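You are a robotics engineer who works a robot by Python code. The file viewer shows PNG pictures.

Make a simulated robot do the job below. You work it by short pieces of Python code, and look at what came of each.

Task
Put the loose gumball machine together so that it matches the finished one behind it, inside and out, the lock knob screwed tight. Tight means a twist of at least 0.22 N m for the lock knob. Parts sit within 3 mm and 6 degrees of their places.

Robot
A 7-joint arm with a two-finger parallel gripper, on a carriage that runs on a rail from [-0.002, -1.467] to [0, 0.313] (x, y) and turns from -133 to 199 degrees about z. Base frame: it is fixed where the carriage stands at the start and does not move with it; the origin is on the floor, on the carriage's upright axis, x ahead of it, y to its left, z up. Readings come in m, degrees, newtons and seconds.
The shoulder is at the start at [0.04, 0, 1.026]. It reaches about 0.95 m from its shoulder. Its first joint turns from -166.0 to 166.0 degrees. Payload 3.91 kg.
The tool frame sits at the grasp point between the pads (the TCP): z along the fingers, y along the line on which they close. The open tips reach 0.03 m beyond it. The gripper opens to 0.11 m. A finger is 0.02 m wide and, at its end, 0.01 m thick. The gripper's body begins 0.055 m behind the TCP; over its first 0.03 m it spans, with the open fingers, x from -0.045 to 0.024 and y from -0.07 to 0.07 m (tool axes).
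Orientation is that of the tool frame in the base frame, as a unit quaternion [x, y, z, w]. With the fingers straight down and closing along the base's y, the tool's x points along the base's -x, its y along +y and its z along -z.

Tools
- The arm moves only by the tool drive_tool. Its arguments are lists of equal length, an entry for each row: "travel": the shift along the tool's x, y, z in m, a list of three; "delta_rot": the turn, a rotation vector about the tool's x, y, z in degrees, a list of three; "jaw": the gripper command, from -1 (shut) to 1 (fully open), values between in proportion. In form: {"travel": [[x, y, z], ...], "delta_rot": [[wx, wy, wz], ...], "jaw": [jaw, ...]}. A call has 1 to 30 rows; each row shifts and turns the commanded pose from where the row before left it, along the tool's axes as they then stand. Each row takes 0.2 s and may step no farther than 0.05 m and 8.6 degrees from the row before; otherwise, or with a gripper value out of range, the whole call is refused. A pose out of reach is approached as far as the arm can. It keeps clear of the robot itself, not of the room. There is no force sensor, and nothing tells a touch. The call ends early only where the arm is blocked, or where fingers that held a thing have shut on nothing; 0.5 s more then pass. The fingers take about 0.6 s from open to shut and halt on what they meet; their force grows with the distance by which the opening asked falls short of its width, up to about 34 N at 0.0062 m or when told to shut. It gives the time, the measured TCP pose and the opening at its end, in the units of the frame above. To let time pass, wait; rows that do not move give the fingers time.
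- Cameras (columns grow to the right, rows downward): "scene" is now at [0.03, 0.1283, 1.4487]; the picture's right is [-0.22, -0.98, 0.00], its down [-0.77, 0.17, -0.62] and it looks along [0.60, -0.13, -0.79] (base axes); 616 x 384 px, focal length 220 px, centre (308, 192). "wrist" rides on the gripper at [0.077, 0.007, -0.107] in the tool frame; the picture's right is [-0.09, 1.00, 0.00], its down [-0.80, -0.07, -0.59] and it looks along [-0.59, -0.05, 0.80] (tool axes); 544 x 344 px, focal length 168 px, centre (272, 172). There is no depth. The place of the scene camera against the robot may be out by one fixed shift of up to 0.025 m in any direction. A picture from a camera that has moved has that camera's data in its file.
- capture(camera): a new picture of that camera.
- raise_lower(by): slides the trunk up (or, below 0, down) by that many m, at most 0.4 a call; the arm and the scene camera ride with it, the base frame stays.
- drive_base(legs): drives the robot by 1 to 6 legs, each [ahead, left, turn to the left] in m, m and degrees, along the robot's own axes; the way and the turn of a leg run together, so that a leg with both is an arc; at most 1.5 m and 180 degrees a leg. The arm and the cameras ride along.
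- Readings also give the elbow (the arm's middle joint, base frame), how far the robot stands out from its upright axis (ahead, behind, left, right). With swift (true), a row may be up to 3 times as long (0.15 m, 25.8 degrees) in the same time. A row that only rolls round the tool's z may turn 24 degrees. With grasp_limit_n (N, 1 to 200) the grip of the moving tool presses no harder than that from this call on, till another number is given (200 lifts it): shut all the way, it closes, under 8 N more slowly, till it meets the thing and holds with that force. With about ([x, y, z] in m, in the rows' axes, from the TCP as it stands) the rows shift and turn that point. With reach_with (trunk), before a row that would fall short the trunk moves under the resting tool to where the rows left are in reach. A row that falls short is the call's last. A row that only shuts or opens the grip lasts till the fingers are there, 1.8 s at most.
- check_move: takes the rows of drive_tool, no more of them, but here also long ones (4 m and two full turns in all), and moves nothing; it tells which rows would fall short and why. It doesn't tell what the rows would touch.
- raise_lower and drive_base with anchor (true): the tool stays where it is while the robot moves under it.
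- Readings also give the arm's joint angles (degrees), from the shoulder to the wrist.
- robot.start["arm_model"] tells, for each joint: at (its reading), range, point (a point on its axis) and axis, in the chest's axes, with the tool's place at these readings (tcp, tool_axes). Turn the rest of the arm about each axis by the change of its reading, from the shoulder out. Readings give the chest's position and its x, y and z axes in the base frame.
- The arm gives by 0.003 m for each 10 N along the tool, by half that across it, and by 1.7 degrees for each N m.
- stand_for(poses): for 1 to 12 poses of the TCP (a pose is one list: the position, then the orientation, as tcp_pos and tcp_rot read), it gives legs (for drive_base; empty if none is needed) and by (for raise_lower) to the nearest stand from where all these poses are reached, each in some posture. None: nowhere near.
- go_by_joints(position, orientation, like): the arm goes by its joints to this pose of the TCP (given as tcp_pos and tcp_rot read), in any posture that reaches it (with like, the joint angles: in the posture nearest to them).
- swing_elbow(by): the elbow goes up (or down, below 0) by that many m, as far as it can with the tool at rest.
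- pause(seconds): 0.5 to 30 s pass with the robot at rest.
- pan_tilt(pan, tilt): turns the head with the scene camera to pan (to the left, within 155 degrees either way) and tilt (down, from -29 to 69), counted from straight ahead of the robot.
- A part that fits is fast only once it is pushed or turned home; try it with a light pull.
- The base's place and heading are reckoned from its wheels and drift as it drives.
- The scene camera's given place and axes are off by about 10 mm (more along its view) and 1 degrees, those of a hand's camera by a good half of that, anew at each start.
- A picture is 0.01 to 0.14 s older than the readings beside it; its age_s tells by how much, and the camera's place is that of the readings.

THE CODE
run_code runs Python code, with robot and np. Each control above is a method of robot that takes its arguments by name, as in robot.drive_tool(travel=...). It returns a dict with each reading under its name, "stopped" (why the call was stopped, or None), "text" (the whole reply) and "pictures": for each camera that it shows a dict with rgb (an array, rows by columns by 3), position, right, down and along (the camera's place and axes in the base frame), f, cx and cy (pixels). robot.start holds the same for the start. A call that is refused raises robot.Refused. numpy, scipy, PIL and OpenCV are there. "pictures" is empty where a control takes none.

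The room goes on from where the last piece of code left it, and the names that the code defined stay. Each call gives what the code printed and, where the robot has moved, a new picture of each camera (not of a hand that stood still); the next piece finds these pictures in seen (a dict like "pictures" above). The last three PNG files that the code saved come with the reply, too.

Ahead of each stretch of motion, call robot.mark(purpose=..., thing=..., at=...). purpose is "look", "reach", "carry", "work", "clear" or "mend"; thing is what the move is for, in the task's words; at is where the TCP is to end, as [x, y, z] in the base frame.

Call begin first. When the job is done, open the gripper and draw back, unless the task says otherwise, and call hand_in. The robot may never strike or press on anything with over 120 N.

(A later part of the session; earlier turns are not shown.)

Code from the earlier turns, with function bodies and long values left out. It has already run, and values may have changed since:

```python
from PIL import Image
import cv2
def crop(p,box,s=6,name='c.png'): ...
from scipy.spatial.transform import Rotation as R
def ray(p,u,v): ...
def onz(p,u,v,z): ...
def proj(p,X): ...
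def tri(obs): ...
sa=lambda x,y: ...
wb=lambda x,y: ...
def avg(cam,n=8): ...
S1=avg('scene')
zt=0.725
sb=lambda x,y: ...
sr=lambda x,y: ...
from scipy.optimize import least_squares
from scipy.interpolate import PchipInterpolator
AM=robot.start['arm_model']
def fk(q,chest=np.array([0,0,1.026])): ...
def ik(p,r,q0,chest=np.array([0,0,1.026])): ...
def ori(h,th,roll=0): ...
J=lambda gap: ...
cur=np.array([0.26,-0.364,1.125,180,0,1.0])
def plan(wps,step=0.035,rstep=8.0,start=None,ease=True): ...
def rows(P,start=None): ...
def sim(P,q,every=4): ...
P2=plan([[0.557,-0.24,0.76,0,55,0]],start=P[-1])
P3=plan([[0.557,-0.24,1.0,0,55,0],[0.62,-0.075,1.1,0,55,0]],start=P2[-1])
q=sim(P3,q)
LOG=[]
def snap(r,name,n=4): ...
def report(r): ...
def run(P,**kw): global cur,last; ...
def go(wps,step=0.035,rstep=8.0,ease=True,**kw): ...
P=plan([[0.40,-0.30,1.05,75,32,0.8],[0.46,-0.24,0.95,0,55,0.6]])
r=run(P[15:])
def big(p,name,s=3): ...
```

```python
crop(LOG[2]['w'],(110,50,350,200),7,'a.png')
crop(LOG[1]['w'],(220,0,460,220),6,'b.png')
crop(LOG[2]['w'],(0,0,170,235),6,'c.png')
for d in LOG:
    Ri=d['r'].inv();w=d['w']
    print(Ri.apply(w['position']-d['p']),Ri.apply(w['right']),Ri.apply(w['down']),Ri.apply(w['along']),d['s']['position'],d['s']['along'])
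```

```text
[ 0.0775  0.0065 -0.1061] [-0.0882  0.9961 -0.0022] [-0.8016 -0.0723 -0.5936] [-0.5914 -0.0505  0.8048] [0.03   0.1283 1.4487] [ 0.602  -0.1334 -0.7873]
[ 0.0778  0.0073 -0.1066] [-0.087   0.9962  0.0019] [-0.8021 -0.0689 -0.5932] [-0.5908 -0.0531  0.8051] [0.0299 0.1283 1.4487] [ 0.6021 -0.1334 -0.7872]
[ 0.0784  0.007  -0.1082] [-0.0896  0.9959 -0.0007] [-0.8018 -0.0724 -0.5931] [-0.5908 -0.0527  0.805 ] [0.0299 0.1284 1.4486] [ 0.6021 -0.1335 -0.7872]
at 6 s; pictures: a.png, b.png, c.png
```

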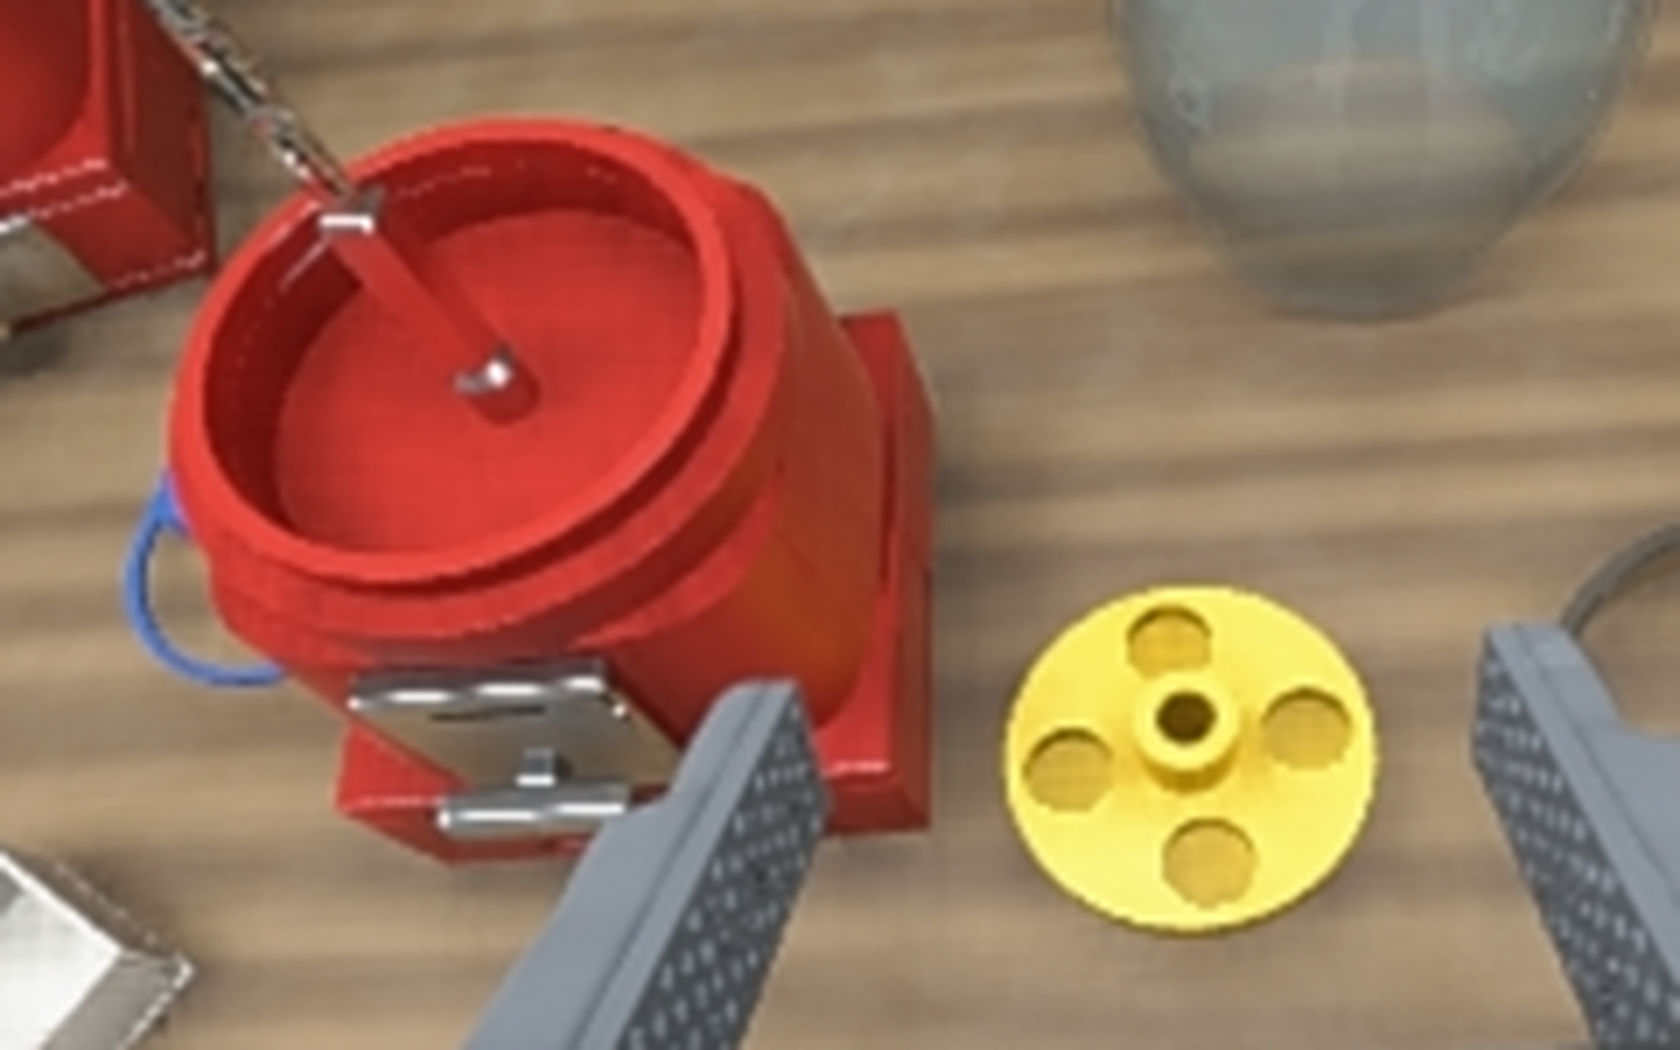

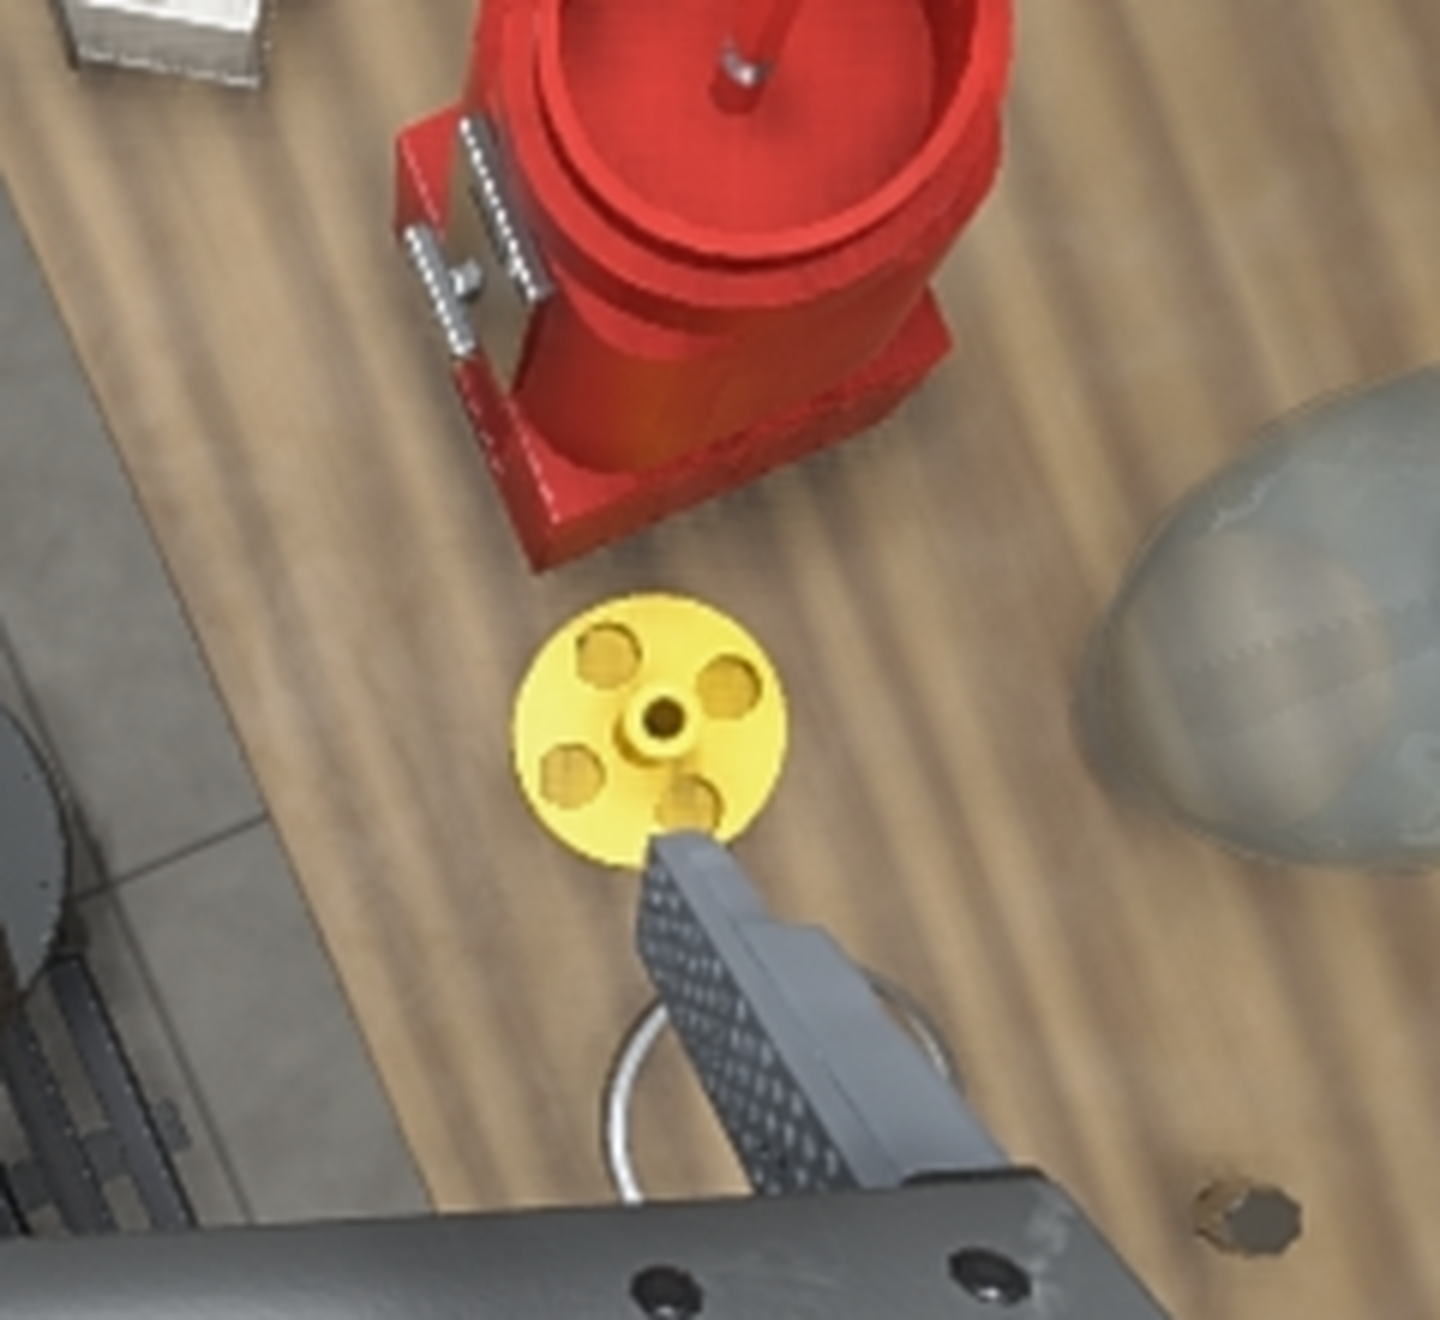

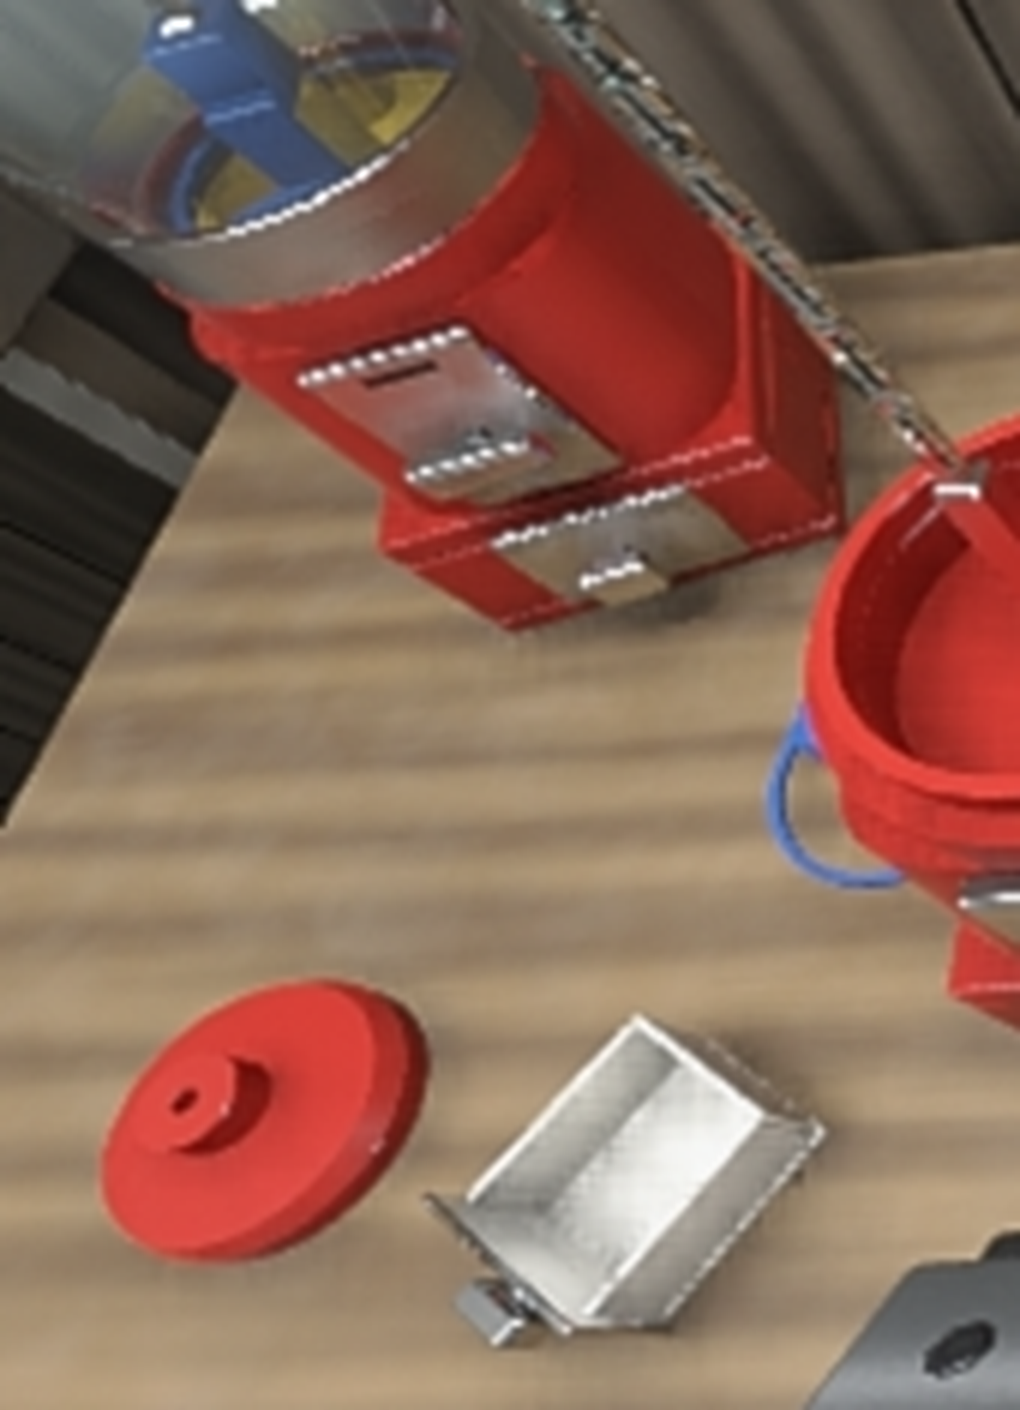

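```python
for d in LOG:
    Ri=ori(d['cmd'][3],d['cmd'][4]).inv();w=d['w']
    print(Ri.apply(w['position']-d['cmd'][:3]),Ri.apply(w['right']),Ri.apply(w['along']))
OBS=[]
def add(i,cam,x0,y0,s,**pts):
    for k,(x,y) in pts.items(): OBS.append((k,i,cam,x0+x/s,y0+y/s))
add(2,'w',110,50,7,wh=(1186,717),hF=(1169,643),hN=(1210,862),hL=(1068,770),hR=(1307,728),bFRb=(931,828),bFRt=(889,767),bFLt=(333,806),bFLb=(450,866),bBRt=(896,311))
add(1,'w',220,0,6,wh=(663,718),hF=(729,687),hN=(572,777),hL=(608,655),hR=(690,807),bFRb=(538,575),bFRt=(556,521),bFLt=(397,136),bBRb=(954,346),knob=(1268,1220))
add(2,'w',0,0,6,lid=(184,1103),dBL=(639,1014),dBR=(827,1131),dFL=(424,1193),dFR=(570,1334),rFLb=(510,633),rFRb=(846,532))
add(2,'w',0,0,3,knob=(1199,255),tBR=(1248,38))
add(0,'w',220,120,5,wh=(470,291),hN=(460,232),hL=(515,264),hR=(412,278),lid=(1291,199),dBL=(1018,243),dBR=(929,179),dFL=(1153,162),dFR=(1034,80))
add(0,'s',200,80,6,wh=(994,590),lid=(178,779),dBL=(450,705),dBR=(550,733),tBR=(1222,213))
add(0,'s',260,105,9,hN=(985,750),hL=(871,713),bFLb=(447,828),bFRb=(782,768),bFLt=(440,772))
add(0,'s',205,80,12,rFLb=(358,1095),rFRb=(758,958))
CAL={'w':np.zeros(6),'s':np.zeros(6)}
def cor(p,c):
    M=np.c_[p['right'],p['down'],p['along']];M2=M@R.from_rotvec(c[3:]).as_matrix()
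    q=dict(p);q.update(position=p['position']+M@c[:3],right=M2[:,0],down=M2[:,1],along=M2[:,2]);return q
def C(i,cam='w'): return cor(LOG[i][cam],CAL[cam])
def ba(verbose=True):
    global PT
    names=sorted({o[0] for o in OBS if sum(x[0]==o[0] for x in OBS)>1})
    X0=[tri([(C(i,c),u,v) for k,i,c,u,v in OBS if k==n])[0] for n in names]
    ob=[o for o in OBS if o[0] in names]
    def f(x):
        cal={'w':x[:6],'s':x[6:12]};X=x[12:].reshape(-1,3);cams={(i,c):cor(LOG[i][c],cal[c]) for _,i,c,_,_ in ob}
        res=[(proj(cams[i,c],X[names.index(k)])-[u,v])/0.4 for k,i,c,u,v in ob]
        return np.r_[np.ravel(res),x[:3]/0.005,x[3:6]/0.01,x[6:9]/0.015,x[9:12]/0.017]
    s=least_squares(f,np.r_[CAL['w'],CAL['s'],np.ravel(X0)],loss='soft_l1')
    CAL['w']=s.x[:6];CAL['s']=s.x[6:12];PT=dict(zip(names,s.x[12:].reshape(-1,3)))
    sd=np.sqrt(np.diag(np.linalg.inv(s.jac.T@s.jac)))
    print(CAL,'sd',sd[:6],'rms px',np.sqrt(np.mean((s.fun[:-12]*.4)**2)))
    if verbose:
        for j,n in enumerate(names): print(n,PT[n],(sd[12+3*j:15+3*j]*1000).round(1),[(o[1],o[2],(s.fun[2*m:2*m+2]*.4).round(1).tolist()) for m,o in enumerate(ob) if o[0]==n])
ba()
```

```text
[ 0.0776  0.0068 -0.1064] [-0.0882  0.9961 -0.0002] [-0.5914 -0.0521  0.8047]
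[ 0.0785  0.0064 -0.1072] [-0.0896  0.996   0.0008] [-0.5908 -0.0538  0.8051]
[ 0.0765  0.007  -0.1073] [-0.086   0.9962 -0.0032] [-0.5906 -0.0484  0.8054]
{'w': array([-0.0019,  0.0022, -0.0001,  0.0053, -0.0012, -0.0018]), 's': array([0.0045, 0.0186, 0.0162, 0.0216, 0.0153, 0.01  ])} sd [0.0019 0.0022 0.0028 0.0057 0.0027 0.0068] rms px 1.2132467744168807
bFLb [ 0.5425 -0.0109  0.7373] [3.4 4.3 4.6] [(2, 'w', [-0.1, -0.2]), (0, 's', [0.2, 0.3])]
bFLt [ 0.544  -0.0065  0.7825] [3.2 4.4 4.1] [(2, 'w', [0.3, 0.6]), (1, 'w', [0.0, -0.3]), (0, 's', [-0.1, -0.9])]
bFRb [ 0.5432 -0.1652  0.7383] [2.6 2.2 4.8] [(2, 'w', [0.0, -0.1]), (1, 'w', [-0.2, 0.2]), (0, 's', [-0.2, -0.2])]
bFRt [ 0.5405 -0.1662  0.7926] [ 5.   4.  11.8] [(2, 'w', [-0.3, -0.1]), (1, 'w', [-0.0, 0.4])]
dBL [0.5539 0.1235 0.7632] [4.2 6.1 4.3] [(2, 'w', [-0.2, 0.0]), (0, 'w', [-0.6, -0.3]), (0, 's', [-0.1, -0.3])]
dBR [0.5141 0.0667 0.7384] [3.5 5.3 4.5] [(2, 'w', [-0.3, -0.3]), (0, 'w', [-0.3, -0.0]), (0, 's', [0.2, 4.4])]
dFL [0.4932 0.1779 0.7669] [4.  7.3 5. ] [(2, 'w', [-0.2, -0.1]), (0, 'w', [-0.3, -0.3])]
dFR [0.4457 0.1319 0.7478] [ 3.4 11.4  9.1] [(2, 'w', [0.4, 0.2]), (0, 'w', [10.8, 0.7])]
hF [ 0.5935 -0.2423  0.7514] [4.6 1.3 8.8] [(2, 'w', [-0.1, -0.1]), (1, 'w', [-0.0, 0.1])]
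hL [ 0.5535 -0.21    0.7512] [2.4 1.5 4.4] [(2, 'w', [0.1, -0.1]), (1, 'w', [-0.1, -0.1]), (0, 'w', [0.0, 0.1]), (0, 's', [-0.1, 0.1])]
hN [ 0.521  -0.2504  0.7525] [1.8 1.1 4.4] [(2, 'w', [0.2, -0.0]), (1, 'w', [-0.1, -0.0]), (0, 'w', [0.1, 0.0]), (0, 's', [-0.2, -0.0])]
hR [ 0.5625 -0.2818  0.7479] [2.6 0.9 5.4] [(2, 'w', [-0.1, 0.2]), (1, 'w', [0.2, 0.3]), (0, 'w', [0.2, 0.1])]
knob [ 0.7024 -0.5215  0.766 ] [3.8 3.8 4.6] [(1, 'w', [0.0, -0.1]), (2, 'w', [0.1, 0.1])]
lid [0.5341 0.2908 0.7617] [5.1 8.9 4.8] [(2, 'w', [0.0, -0.4]), (0, 'w', [0.2, -0.3]), (0, 's', [0.2, 0.2])]
rFLb [0.7598 0.2733 0.7355] [8.  8.5 5.2] [(2, 'w', [0.0, 0.1]), (0, 's', [-0.0, -0.1])]
rFRb [0.8005 0.1227 0.7353] [7.9 6.  4.9] [(2, 'w', [0.0, 0.1]), (0, 's', [-0.0, -0.2])]
tBR [ 1.0276 -0.6984  0.7113] [53.9 40.6 32.2] [(2, 'w', [-0.0, -0.0]), (0, 's', [0.1, -0.0])]
wh [ 0.5568 -0.2459  0.7741] [2.4 1.1 4.3] [(2, 'w', [-0.0, 0.1]), (1, 'w', [0.2, -0.0]), (0, 'w', [0.1, 0.1]), (0, 's', [0.1, 0.1])]
at 6 s; pictures: none, as the robot has not moved
```

```python
OBS=[o for o in OBS if o[0] not in('dBR','dFR','tBR')]
ba(False)
def circ(c,r,n=72):
    a=np.linspace(0,2*np.pi,n+1);return np.array(c)+np.c_[r*np.cos(a),r*np.sin(a),0*a]
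def fitc(obs,x0,zfix=None):
    def f(x):
        return [ (np.linalg.norm(onz(C(i,c),u,v,x[2] if zfix is None else zfix)[:2]-x[:2])-x[3])*1000 for i,c,u,v in obs]
    s=least_squares(f,x0,x_scale=1e-3);print('circle',s.x,'rms mm',np.sqrt(np.mean(s.fun**2)).round(2));return s.x
def pp(i,c,x0,y0,s,L): return [(i,c,x0+x/s,y0+y/s) for x,y in L]
def over(p,box,s,name,lines=(),pts=(),gain=1):
    im=Image.fromarray(p['rgb']).crop(box);im=np.array(im.resize((im.width*s,im.height*s),Image.LANCZOS))
    if gain!=1: im=np.clip((im.astype(float)-im.mean())*gain+128,0,255).astype(np.uint8)
    cols=[(0,255,0),(0,255,255),(255,0,255),(255,255,255),(255,160,0)]
    for k,L in enumerate(lines):
        uv=(proj(p,np.array(L))-box[:2])*s
        cv2.polylines(im,[np.round(uv*16).astype(np.int32)],False,cols[k%5],1,cv2.LINE_AA,4)
    for X in pts:
        uv=(proj(p,np.array(X))-box[:2])*s;cv2.drawMarker(im,tuple(np.round(uv).astype(int).tolist()),(0,255,0),cv2.MARKER_CROSS,12,1)
    Image.fromarray(im).save(name)
rin=fitc(pp(2,'w',110,50,7,[(203,400),(530,138),(707,300),(380,555),(600,460),(250,515),(400,165),(660,185)])+pp(1,'w',220,0,6,[(558,30),(760,233),(975,20),(610,165),(890,180)]),[.62,-.09,.88,.06])
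rout=fitc(pp(2,'w',110,50,7,[(733,300),(380,585),(620,478),(530,119)])+pp(1,'w',220,0,6,[(539,40),(760,257),(595,180),(905,197)]),[.62,-.09,.88,.06])
rfl=fitc(pp(2,'w',110,50,7,[(277,440),(550,211),(440,238),(320,330),(660,240),(300,525)])+pp(1,'w',220,0,6,[(935,60),(922,5),(925,130)]),[.62,-.09,.86,.06])
rsh=fitc(pp(2,'w',110,50,7,[(783,300),(420,642),(640,553),(740,430)])+pp(1,'w',220,0,6,[(502,80),(740,309),(560,230),(860,277)]),[.62,-.09,.86,.06])
print('post flange',tri([(C(2),110+490/7,50+372/7),(C(1),220+746/6,64/6)]))
def tcp_from_cam(i):
    w=LOG[i]['w'];M=np.c_[w['right'],w['down'],w['along']]
    M0=np.c_[[-0.0882,0.9961,-0.0002],[-0.8016,-0.0711,-0.5936],[-0.5913,-0.0522,0.8048]]
    r=R.from_matrix(M@M0.T);return w['position']-r.apply([0.0776,0.0069,-0.1067]),r
def fingers(i):
    d=LOG[i];g=d['gap']/2;p,r=tcp_from_cam(i)
    return [p+r.apply([[.01,s*g,-.03],[.01,s*g,.03],[-.01,s*g,.03],[-.01,s*g,-.03]]) for s in(1,-1)]
over(C(2),(170,120,390,220),7,'a.png',fingers(2))
over(C(0),(170,120,390,220),7,'b.png',fingers(0))
d=PT['rFRb']-PT['rFLb'];ry=np.degrees(np.arctan2(d[0],-d[1]));print('ref yaw',ry)
rc=(PT['rFRb']+PT['rFLb'])/2+0.079*np.array([np.cos(np.radians(ry)),np.sin(np.radians(ry)),0]);print(rc)
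L=[circ([rc[0]+.036*np.cos(np.radians(ry+a)),rc[1]+.036*np.sin(np.radians(ry+a)),0.868],.0125) for a in(0,90,180,270)]+[circ([rc[0],rc[1],0.868],.055)]
over(C(0,'s'),(215,110,265,150),24,'c.png',L)
print(PT)
```

```text
{'w': array([-0.0023,  0.0012, -0.0017,  0.0031, -0.0011, -0.0019]), 's': array([0.0134, 0.0092, 0.0159, 0.0118, 0.0053, 0.011 ])} sd [0.0021 0.0022 0.0032 0.0057 0.0029 0.0071] rms px 0.20689637872927477
circle [ 0.6198 -0.0864  0.8734  0.0578] rms mm 1.23
circle [ 0.6206 -0.0859  0.8729  0.0644] rms mm 1.26
circle [ 0.6234 -0.0838  0.8495  0.0573] rms mm 0.49
circle [ 0.6144 -0.0905  0.872   0.0719] rms mm 1.24
post flange (array([ 0.6177, -0.0887,  0.8623]), [array([ 0., -0.]), array([-0.,  0.])])
ref yaw 15.173618630120009
[0.8568 0.22   0.7356]
{'bFLb': array([ 0.5421, -0.0108,  0.7391]), 'bFLt': array([ 0.5434, -0.0069,  0.7846]), 'bFRb': array([ 0.5433, -0.1648,  0.7389]), 'bFRt': array([ 0.5403, -0.166 ,  0.794 ]), 'dBL': array([0.5533, 0.1232, 0.7652]), 'dFL': array([0.4928, 0.1779, 0.7687]), 'hF': array([ 0.5936, -0.2421,  0.7523]), 'hL': array([ 0.5539, -0.2096,  0.7513]), 'hN': array([ 0.5212, -0.2502,  0.7526]), 'hR': array([ 0.5628, -0.2817,  0.7482]), 'knob': array([ 0.7035, -0.5224,  0.766 ]), 'lid': array([0.5336, 0.2906, 0.7635]), 'rFLb': array([0.7601, 0.2747, 0.7359]), 'rFRb': array([0.801 , 0.1239, 0.7353]), 'wh': array([ 0.5573, -0.2456,  0.7739])}
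at 6 s; pictures: a.png, b.png, c.png
```

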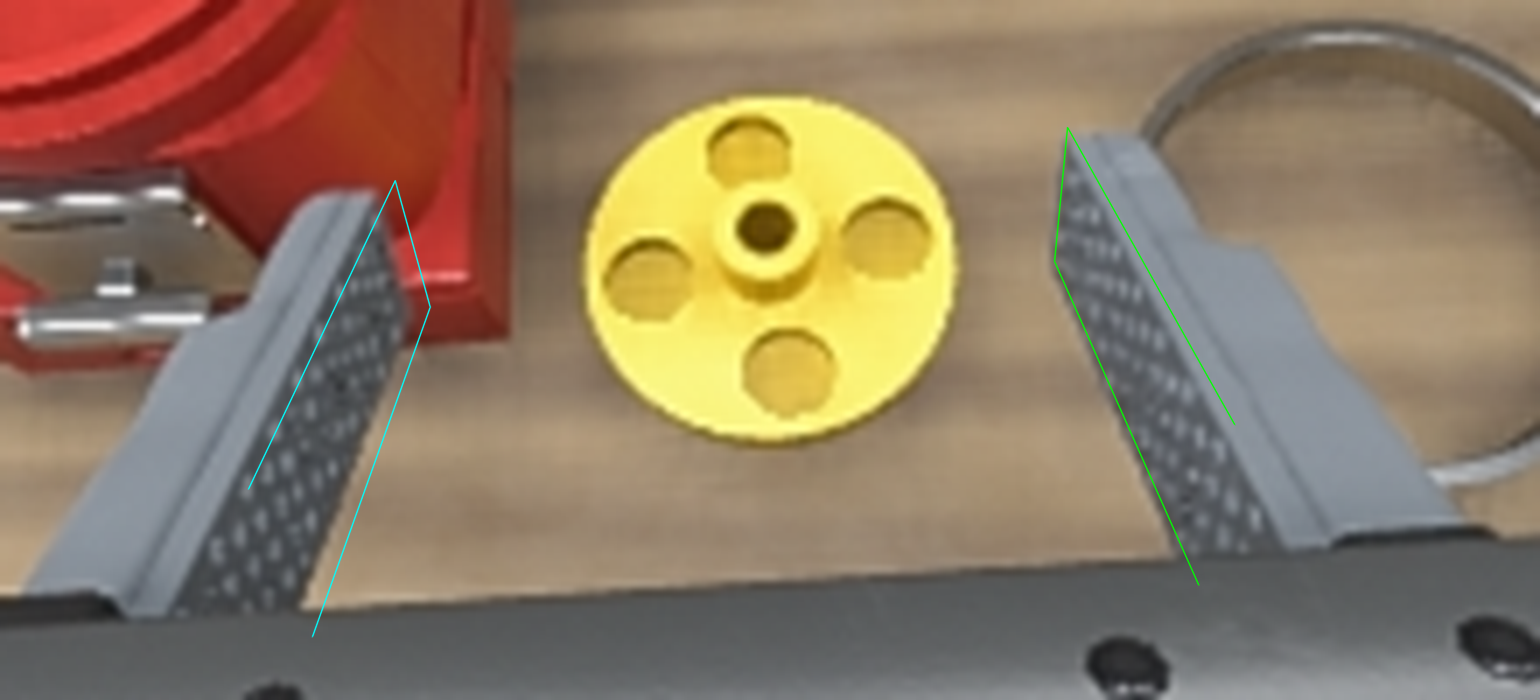

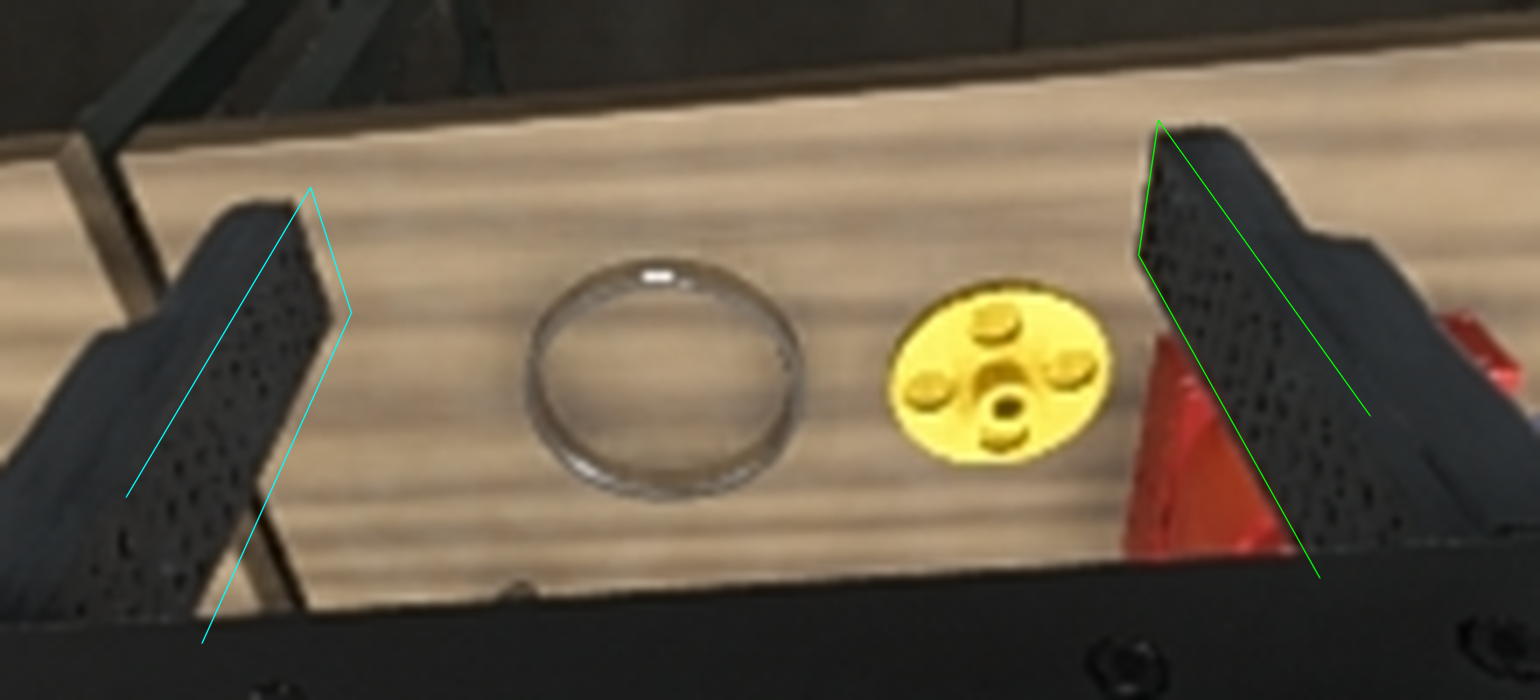

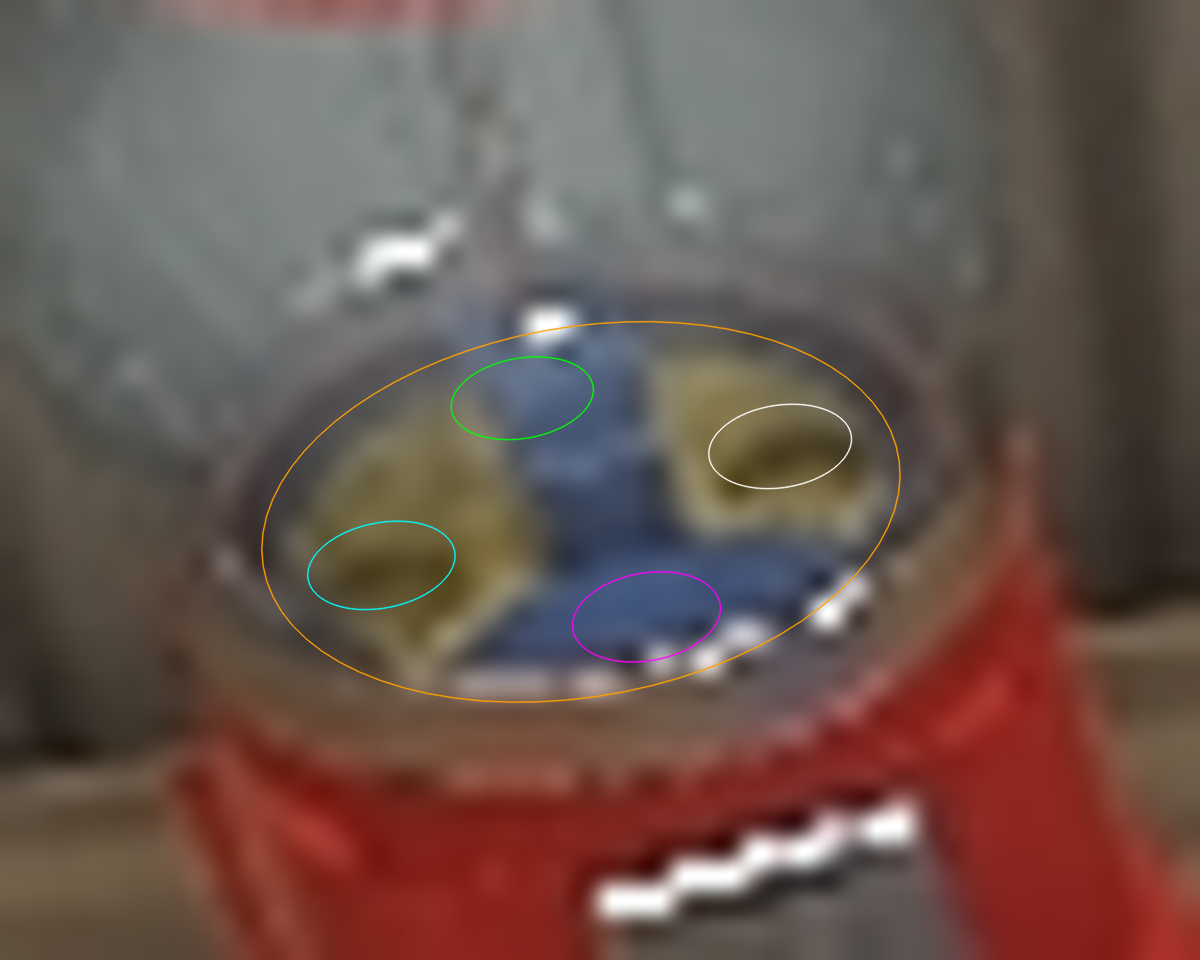

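```python
FO=[]
def addf(i,x0,y0,s,L):
    for (sx,sy),(x,y) in L.items(): FO.append((i,sx,sy,x0+x/s,y0+y/s))
addf(2,170,120,7,{(1,-1):(375,190),(-1,-1):(411,314),(1,1):(1066,138),(-1,1):(1052,264)})
addf(0,170,120,7,{(1,-1):(292,200),(-1,-1):(333,319),(1,1):(1155,130),(-1,1):(1136,257)})
def ba(verbose=True):
    global PT,FP
    names=sorted({o[0] for o in OBS if sum(x[0]==o[0] for x in OBS)>1})
    X0=[tri([(C(i,c),u,v) for k,i,c,u,v in OBS if k==n])[0] for n in names]
    ob=[o for o in OBS if o[0] in names]
    TC={i:tcp_from_cam(i) for i,*_ in FO}
    def f(x):
        cal={'w':x[:6],'s':x[6:12]};X=x[14:].reshape(-1,3);cams={(i,c):cor(LOG[i][c],cal[c]) for _,i,c,_,_ in ob}
        res=[(proj(cams[i,c],X[names.index(k)])-[u,v])/0.3 for k,i,c,u,v in ob]
        res+=[(proj(cor(LOG[i]['w'],cal['w']),TC[i][0]+TC[i][1].apply([sx*.01,sy*(LOG[i]['gap']/2+x[12]),.03+x[13]]))-[u,v])/0.4 for i,sx,sy,u,v in FO]
        return np.r_[np.ravel(res),x[:3]/0.004,x[3:6]/0.01,x[6:9]/0.015,x[9:12]/0.017,x[12:14]/0.001]
    s=least_squares(f,np.r_[CAL['w'],CAL['s'],0,0,np.ravel(X0)],loss='soft_l1')
    CAL['w']=s.x[:6];CAL['s']=s.x[6:12];FP=s.x[12:14];PT=dict(zip(names,s.x[14:].reshape(-1,3)))
    sd=np.sqrt(np.diag(np.linalg.inv(s.jac.T@s.jac)))
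    print(CAL,FP,'sd',sd[:6],'rms px',np.sqrt(np.mean((s.fun[:-14]*.3)**2)))
    if verbose:
        for j,n in enumerate(names): print(n,PT[n],(sd[14+3*j:17+3*j]*1000).round(1),[(o[1],o[2],(s.fun[2*m:2*m+2]*.3).round(1).tolist()) for m,o in enumerate(ob) if o[0]==n])
ba()
def G(pt,h,th,gap,g=0.018):
    p=np.array(pt,float)-ori(h,th).apply([0,0,g]);return np.r_[p,h,th,J(gap)]
wh=PT['wh']
robot.mark(purpose='reach',thing='yellow wheel of the gumball machine',at=G([wh[0],wh[1],0.768],6.8,55,0.06)[:3].tolist())
r=go([G([wh[0]-0.025,wh[1]-0.003,0.81],6.8,55,0.06)]);snap(r,'wheel pre')
crop(LOG[-1]['w'],(60,0,460,230),4,'a.png');crop(LOG[-1]['s'],(280,100,460,260),6,'b.png')
```

```text
{'w': array([-0.0004, -0.001 , -0.0014, -0.0024, -0.0039, -0.0009]), 's': array([0.0155, 0.009 , 0.0251, 0.0139, 0.0074, 0.0125])} [0.0011 0.0004] sd [0.0002 0.0008 0.0011 0.0025 0.0008 0.0035] rms px 0.22298897974837667
bFLb [ 0.5408 -0.0144  0.7433] [2.  2.2 3.2] [(2, 'w', [-0.1, -0.1]), (0, 's', [0.1, 0.4])]
bFLt [ 0.5427 -0.0108  0.7878] [1.9 2.3 3.5] [(2, 'w', [0.7, 0.6]), (1, 'w', [-0.0, -0.6]), (0, 's', [-0.1, -0.9])]
bFRb [ 0.5423 -0.1665  0.7421] [1.7 1.  3.2] [(2, 'w', [0.1, -0.1]), (1, 'w', [-0.3, 0.1]), (0, 's', [-0.1, -0.1])]
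bFRt [ 0.5401 -0.1675  0.7955] [3.6 2.9 8.8] [(2, 'w', [-0.3, -0.1]), (1, 'w', [0.0, 0.4])]
dBL [0.5519 0.1177 0.7696] [2.4 3.2 2.8] [(2, 'w', [-0.1, 0.1]), (0, 'w', [-0.7, -0.1]), (0, 's', [-0.2, -0.2])]
dFL [0.4923 0.173  0.7726] [2.1 3.5 2.9] [(2, 'w', [-0.0, -0.0]), (0, 'w', [-0.1, -0.1])]
hF [ 0.5931 -0.2429  0.7532] [3.4 0.7 6.8] [(2, 'w', [-0.1, -0.1]), (1, 'w', [-0.0, 0.1])]
hL [ 0.5528 -0.2109  0.7545] [1.5 0.6 2.8] [(2, 'w', [0.1, -0.1]), (1, 'w', [-0.2, -0.1]), (0, 'w', [-0.1, 0.1]), (0, 's', [-0.0, 0.1])]
hN [ 0.5207 -0.251   0.7554] [1.2 0.5 2.8] [(2, 'w', [0.2, -0.1]), (1, 'w', [-0.1, -0.0]), (0, 'w', [0.1, 0.0]), (0, 's', [-0.1, 0.1])]
hR [ 0.5616 -0.2823  0.7513] [1.7 0.6 3.5] [(2, 'w', [-0.1, 0.1]), (1, 'w', [0.1, 0.3]), (0, 'w', [0.1, 0.1])]
knob [ 0.7058 -0.5248  0.7622] [2.6 2.6 3.2] [(1, 'w', [-0.0, 0.1]), (2, 'w', [-0.0, -0.0])]
lid [0.5319 0.2823 0.769 ] [2.8 4.7 3. ] [(2, 'w', [0.1, -0.2]), (0, 'w', [0.4, 0.0]), (0, 's', [0.2, 0.3])]
rFLb [0.7552 0.2661 0.7411] [5.  5.6 3.9] [(2, 'w', [0.0, 0.0]), (0, 's', [-0.0, -0.0])]
rFRb [0.7957 0.1178 0.7398] [5.2 3.9 3.9] [(2, 'w', [0.0, 0.1]), (0, 's', [-0.0, -0.2])]
wh [ 0.5563 -0.2465  0.7767] [1.5 0.5 2.8] [(2, 'w', [-0.1, 0.1]), (1, 'w', [0.2, 0.0]), (0, 'w', [0.0, 0.0]), (0, 's', [0.2, 0.1])]
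t 7.6 stopped None pos [0.515, -0.2517, 0.8185] err mm [-1.7 -0.5 -1.8] rot err [0.08 0.13 0.23] gap 0.0597 q [19.5, 46.7, -25.1, 122.7, 123.9, 60.3, 25.9] chest [0.0002, -0.0005, 1.0258]
snap 3 wheel pre
at 8 s; pictures: scene, wrist, a.png, b.png
```

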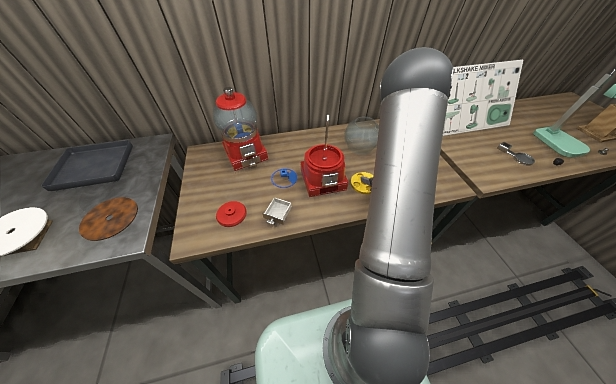

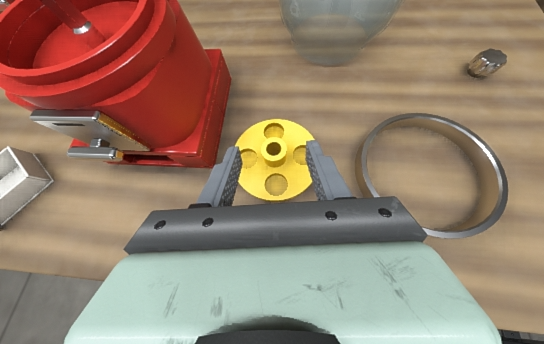

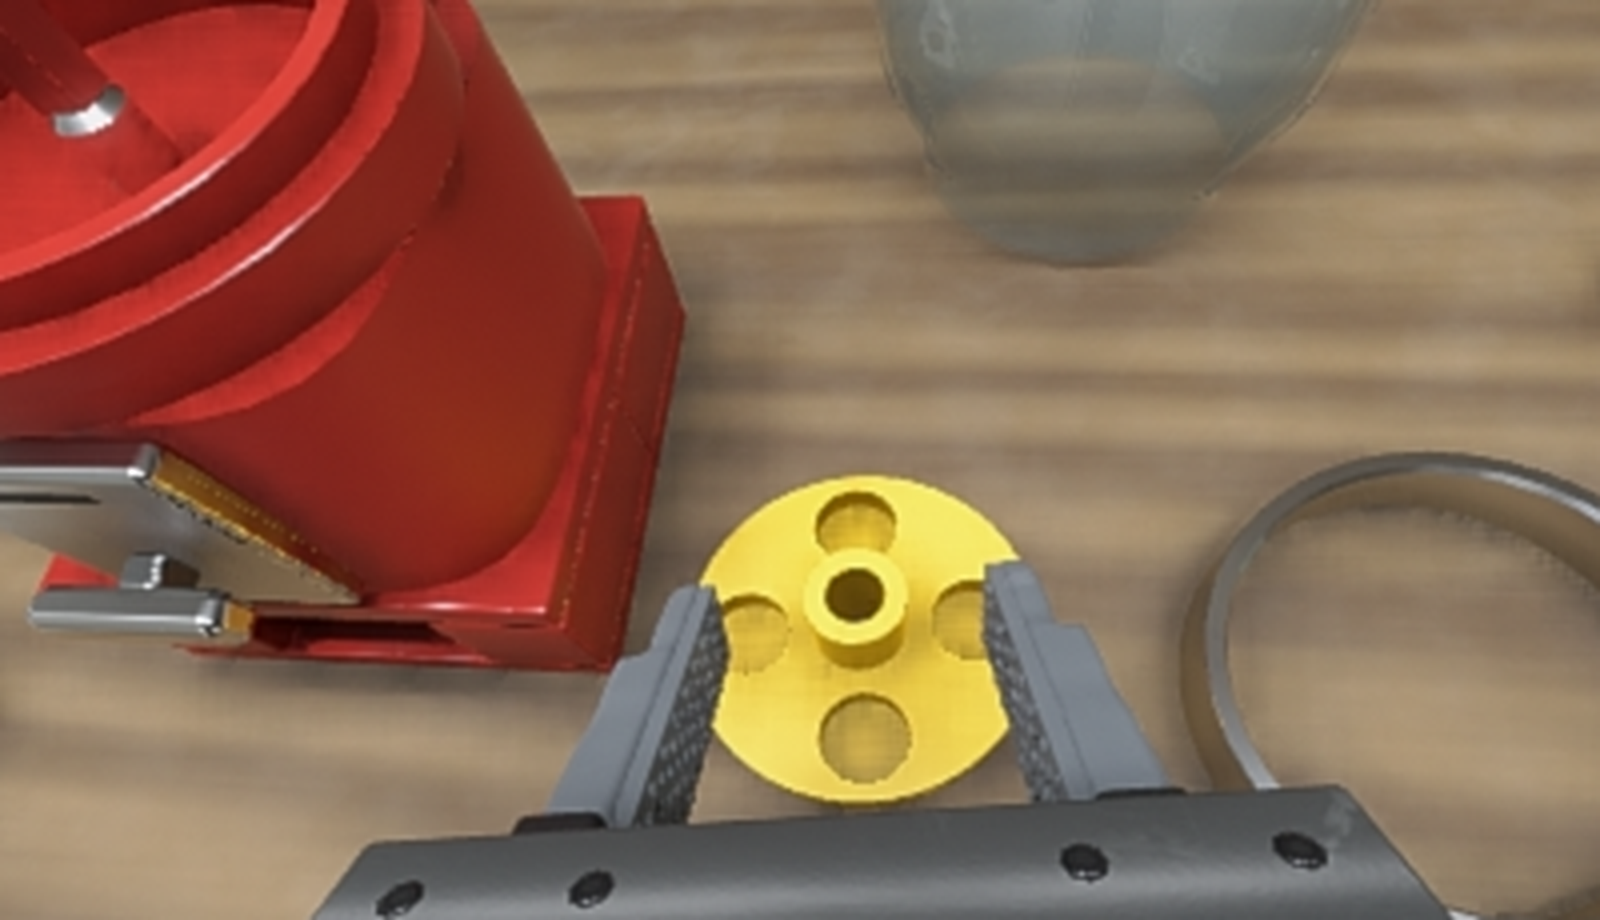

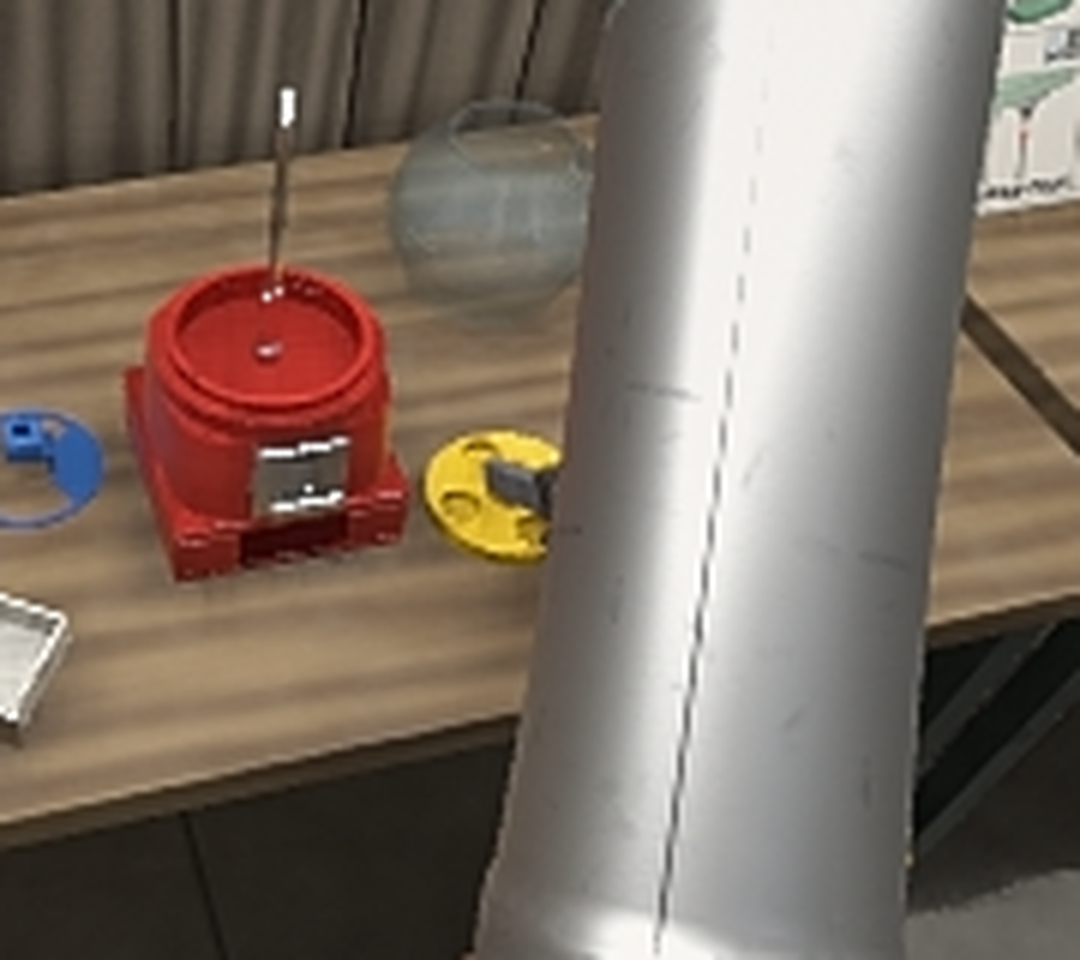

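```python
add(3,'w',60,0,4,wh=(855.5,594),hN=(865,738),hF=(856,523),bFRb=(616,672),bBRb=(687,313),bBRt=(642,195),bFLb=(190,658))
add(3,'w',0,0,1,knob=(494.5,56.5))
addf(3,60,0,4,{(1,-1):(713,586),(1,1):(984,565)})
OBS=[o for o in OBS if o[0] not in('bFLt',)]
ba()
print([ (tcp_from_cam(i)[0]-LOG[i]['p'],tcp_from_cam(i)[0]-LOG[i]['cmd'][:3]) for i in range(4)])
from scipy.ndimage import map_coordinates,gaussian_filter
def edges(p,curve,w=2.0,thr=8):
    uv=proj(p,curve);t=np.gradient(uv,axis=0);t/=np.linalg.norm(t,axis=1)[:,None];n=np.c_[-t[:,1],t[:,0]]
    s=np.arange(-w,w+.01,.1);out=[];im=p['rgb'].astype(float);H,Wd=im.shape[:2]
    Q=uv[:,None,:]+s[None,:,None]*n[:,None,:]-.5
    V=np.stack([map_coordinates(im[...,c],[Q[...,1],Q[...,0]],order=3,mode='nearest') for c in range(3)],-1)
    Gd=np.linalg.norm(np.gradient(V,.1,axis=1),axis=-1)
    for j in range(len(uv)):
        k=Gd[j].argmax()
        if 0<k<len(s)-1 and Gd[j,k]>thr and 1<uv[j,0]<Wd-1 and 1<uv[j,1]<H-1: out.append(uv[j]+s[k]*n[j])
    return out
def autoc(views,x0,w=1.5,zfix=None,rfix=None,thr=8):
    x=np.array(x0,float)
    for it in range(3):
        ob=[]
        for v in views:
            i=v if np.isscalar(v) else v[0];a=np.radians(np.arange(0,360,4) if np.isscalar(v) else np.arange(v[1],v[2],3))
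            p=C(i);E=edges(p,x[:3]+x[3]*np.c_[np.cos(a),np.sin(a),0*a],w,thr)
            ob+=[ray(p,*e) for e in E]
        O=np.array([o for o,d in ob]);D=np.array([d for o,d in ob])
        def f(x):
            z=x[2] if zfix is None else zfix
            X=O+D*((z-O[:,2])/D[:,2])[:,None];return (np.linalg.norm(X[:,:2]-x[:2],axis=1)-(x[3] if rfix is None else rfix))*1000
        s=least_squares(f,x,x_scale=1e-3,loss='cauchy',f_scale=.4);x=s.x
        if zfix is not None:x[2]=zfix
        if rfix is not None:x[3]=rfix
    print('circle',x,'n',len(ob),'med mm',np.median(abs(s.fun)).round(2));return x
wh=PT['wh']
c1=autoc([1,2,3],[*wh,.007]);c2=autoc([1,2,3],[*wh[:2],.753,.055]);c3=autoc([2,3],[*wh,.0135],zfix=c1[2])
rin=autoc([1,2,3],[.62,-.088,.876,.057],2);rout=autoc([1,2,3],[.62,-.088,.876,.064],2)
rg=fitc(pp(3,'w',0,0,1,[(362,156),(415,113),(508,187),(455,238)])+pp(2,'w',0,0,3,[(1088,369),(1218,480),(1140,567),(1010,402)])+pp(0,'w',170,120,7,[(528,380),(803,380),(665,499)]),[.55,-.42,.76,.07])
over(C(3),(0,0,544,260),3,'a.png',[circ(c[:3],c[3]) for c in(c1,c2,c3,rin,rout,rg)])
over(C(2),(100,40,420,200),5,'b.png',[circ(c[:3],c[3]) for c in(c1,c2,c3,rin,rout,rg)])
```

```text
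{'w': array([-0.0002, -0.0013, -0.0017, -0.0039, -0.0045, -0.0018]), 's': array([0.0216, 0.0108, 0.0309, 0.0166, 0.0031, 0.0119])} [0.0012 0.0004] sd [0.0002 0.0005 0.0009 0.0015 0.0007 0.0026] rms px 0.17920279733466302
bBRb [ 0.798  -0.1212  0.6474] [3.1 1.6 3.4] [(1, 'w', [0.1, 0.1]), (3, 'w', [-0.1, 0.0])]
bBRt [ 0.6975 -0.1649  0.7874] [2.5 1.1 2. ] [(2, 'w', [-0.1, 0.1]), (3, 'w', [0.1, -0.0])]
bFLb [ 0.5384 -0.0169  0.7479] [1.1 1.7 1.6] [(2, 'w', [-0.3, 0.0]), (0, 's', [0.3, 0.1]), (3, 'w', [0.1, -0.0])]
bFRb [ 0.5411 -0.1671  0.7449] [0.9 0.8 1.9] [(2, 'w', [0.0, -0.2]), (1, 'w', [-0.4, -0.1]), (0, 's', [-0.1, -0.2]), (3, 'w', [0.1, 0.0])]
bFRt [ 0.5399 -0.1675  0.7956] [3.4 2.7 8.5] [(2, 'w', [-0.3, -0.1]), (1, 'w', [0.0, 0.4])]
dBL [0.5499 0.1146 0.7725] [1.9 2.6 2.4] [(2, 'w', [-0.1, 0.2]), (0, 'w', [-0.8, -0.0]), (0, 's', [-0.2, -0.3])]
dFL [0.4911 0.1706 0.7746] [1.7 3.1 2.6] [(2, 'w', [0.0, 0.0]), (0, 'w', [0.0, 0.0])]
hF [ 0.5916 -0.243   0.7562] [2.3 0.5 4.1] [(2, 'w', [-0.0, -0.2]), (1, 'w', [-0.1, -0.0]), (3, 'w', [0.1, 0.1])]
hL [ 0.5521 -0.2112  0.7558] [1.3 0.6 2.4] [(2, 'w', [0.2, -0.1]), (1, 'w', [-0.2, -0.1]), (0, 'w', [-0.0, 0.0]), (0, 's', [-0.0, 0.1])]
hN [ 0.5204 -0.2508  0.7565] [0.8 0.4 2.2] [(2, 'w', [0.0, -0.2]), (1, 'w', [-0.1, -0.2]), (0, 'w', [0.2, 0.0]), (0, 's', [-0.2, 0.1]), (3, 'w', [0.2, 0.1])]
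hR [ 0.5611 -0.2823  0.7524] [1.6 0.6 3.3] [(2, 'w', [-0.1, 0.0]), (1, 'w', [0.1, 0.3]), (0, 'w', [0.2, -0.0])]
knob [ 0.7064 -0.5251  0.7616] [1.  1.3 1.1] [(1, 'w', [-0.0, 0.0]), (2, 'w', [-0.0, -0.1]), (3, 'w', [-0.0, 0.0])]
lid [0.5298 0.2776 0.7721] [2.1 3.7 2.5] [(2, 'w', [0.1, -0.1]), (0, 'w', [0.3, 0.1]), (0, 's', [0.1, 0.2])]
rFLb [0.7516 0.2623 0.7439] [4.1 4.9 3.6] [(2, 'w', [0.0, 0.0]), (0, 's', [-0.0, -0.0])]
rFRb [0.7922 0.1153 0.7423] [4.3 3.5 3.6] [(2, 'w', [0.0, 0.1]), (0, 's', [-0.0, -0.1])]
wh [ 0.556  -0.2466  0.7775] [1.2 0.3 2.3] [(2, 'w', [-0.0, 0.0]), (1, 'w', [0.2, 0.0]), (0, 'w', [0.0, -0.0]), (0, 's', [0.2, 0.1]), (3, 'w', [-0.0, 0.0])]
[(array([ 0.0001, -0.0002, -0.0006]), array([ 0.    , -0.0001, -0.0003])), (array([0.0004, 0.0002, 0.    ]), array([-0.0005,  0.0007,  0.0009])), (array([-0.0007, -0.    ,  0.0015]), array([-0.001 , -0.0006, -0.0006])), (array([ 0.0004,  0.0002, -0.0006]), array([-0.0013, -0.0003, -0.0024]))]
circle [ 0.5556 -0.2467  0.7778  0.0081] n 270 med mm 0.21
circle [ 0.5576 -0.2466  0.7512  0.0554] n 260 med mm 0.26
circle [ 0.5554 -0.2466  0.7778  0.0146] n 173 med mm 0.21
circle [ 0.6183 -0.0892  0.8748  0.0575] n 149 med mm 0.25
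circle [ 0.6163 -0.0909  0.877   0.063 ] n 150 med mm 0.31
circle [ 0.5464 -0.417   0.7615  0.0708] rms mm 0.93
at 8 s; pictures: a.png, b.png
```

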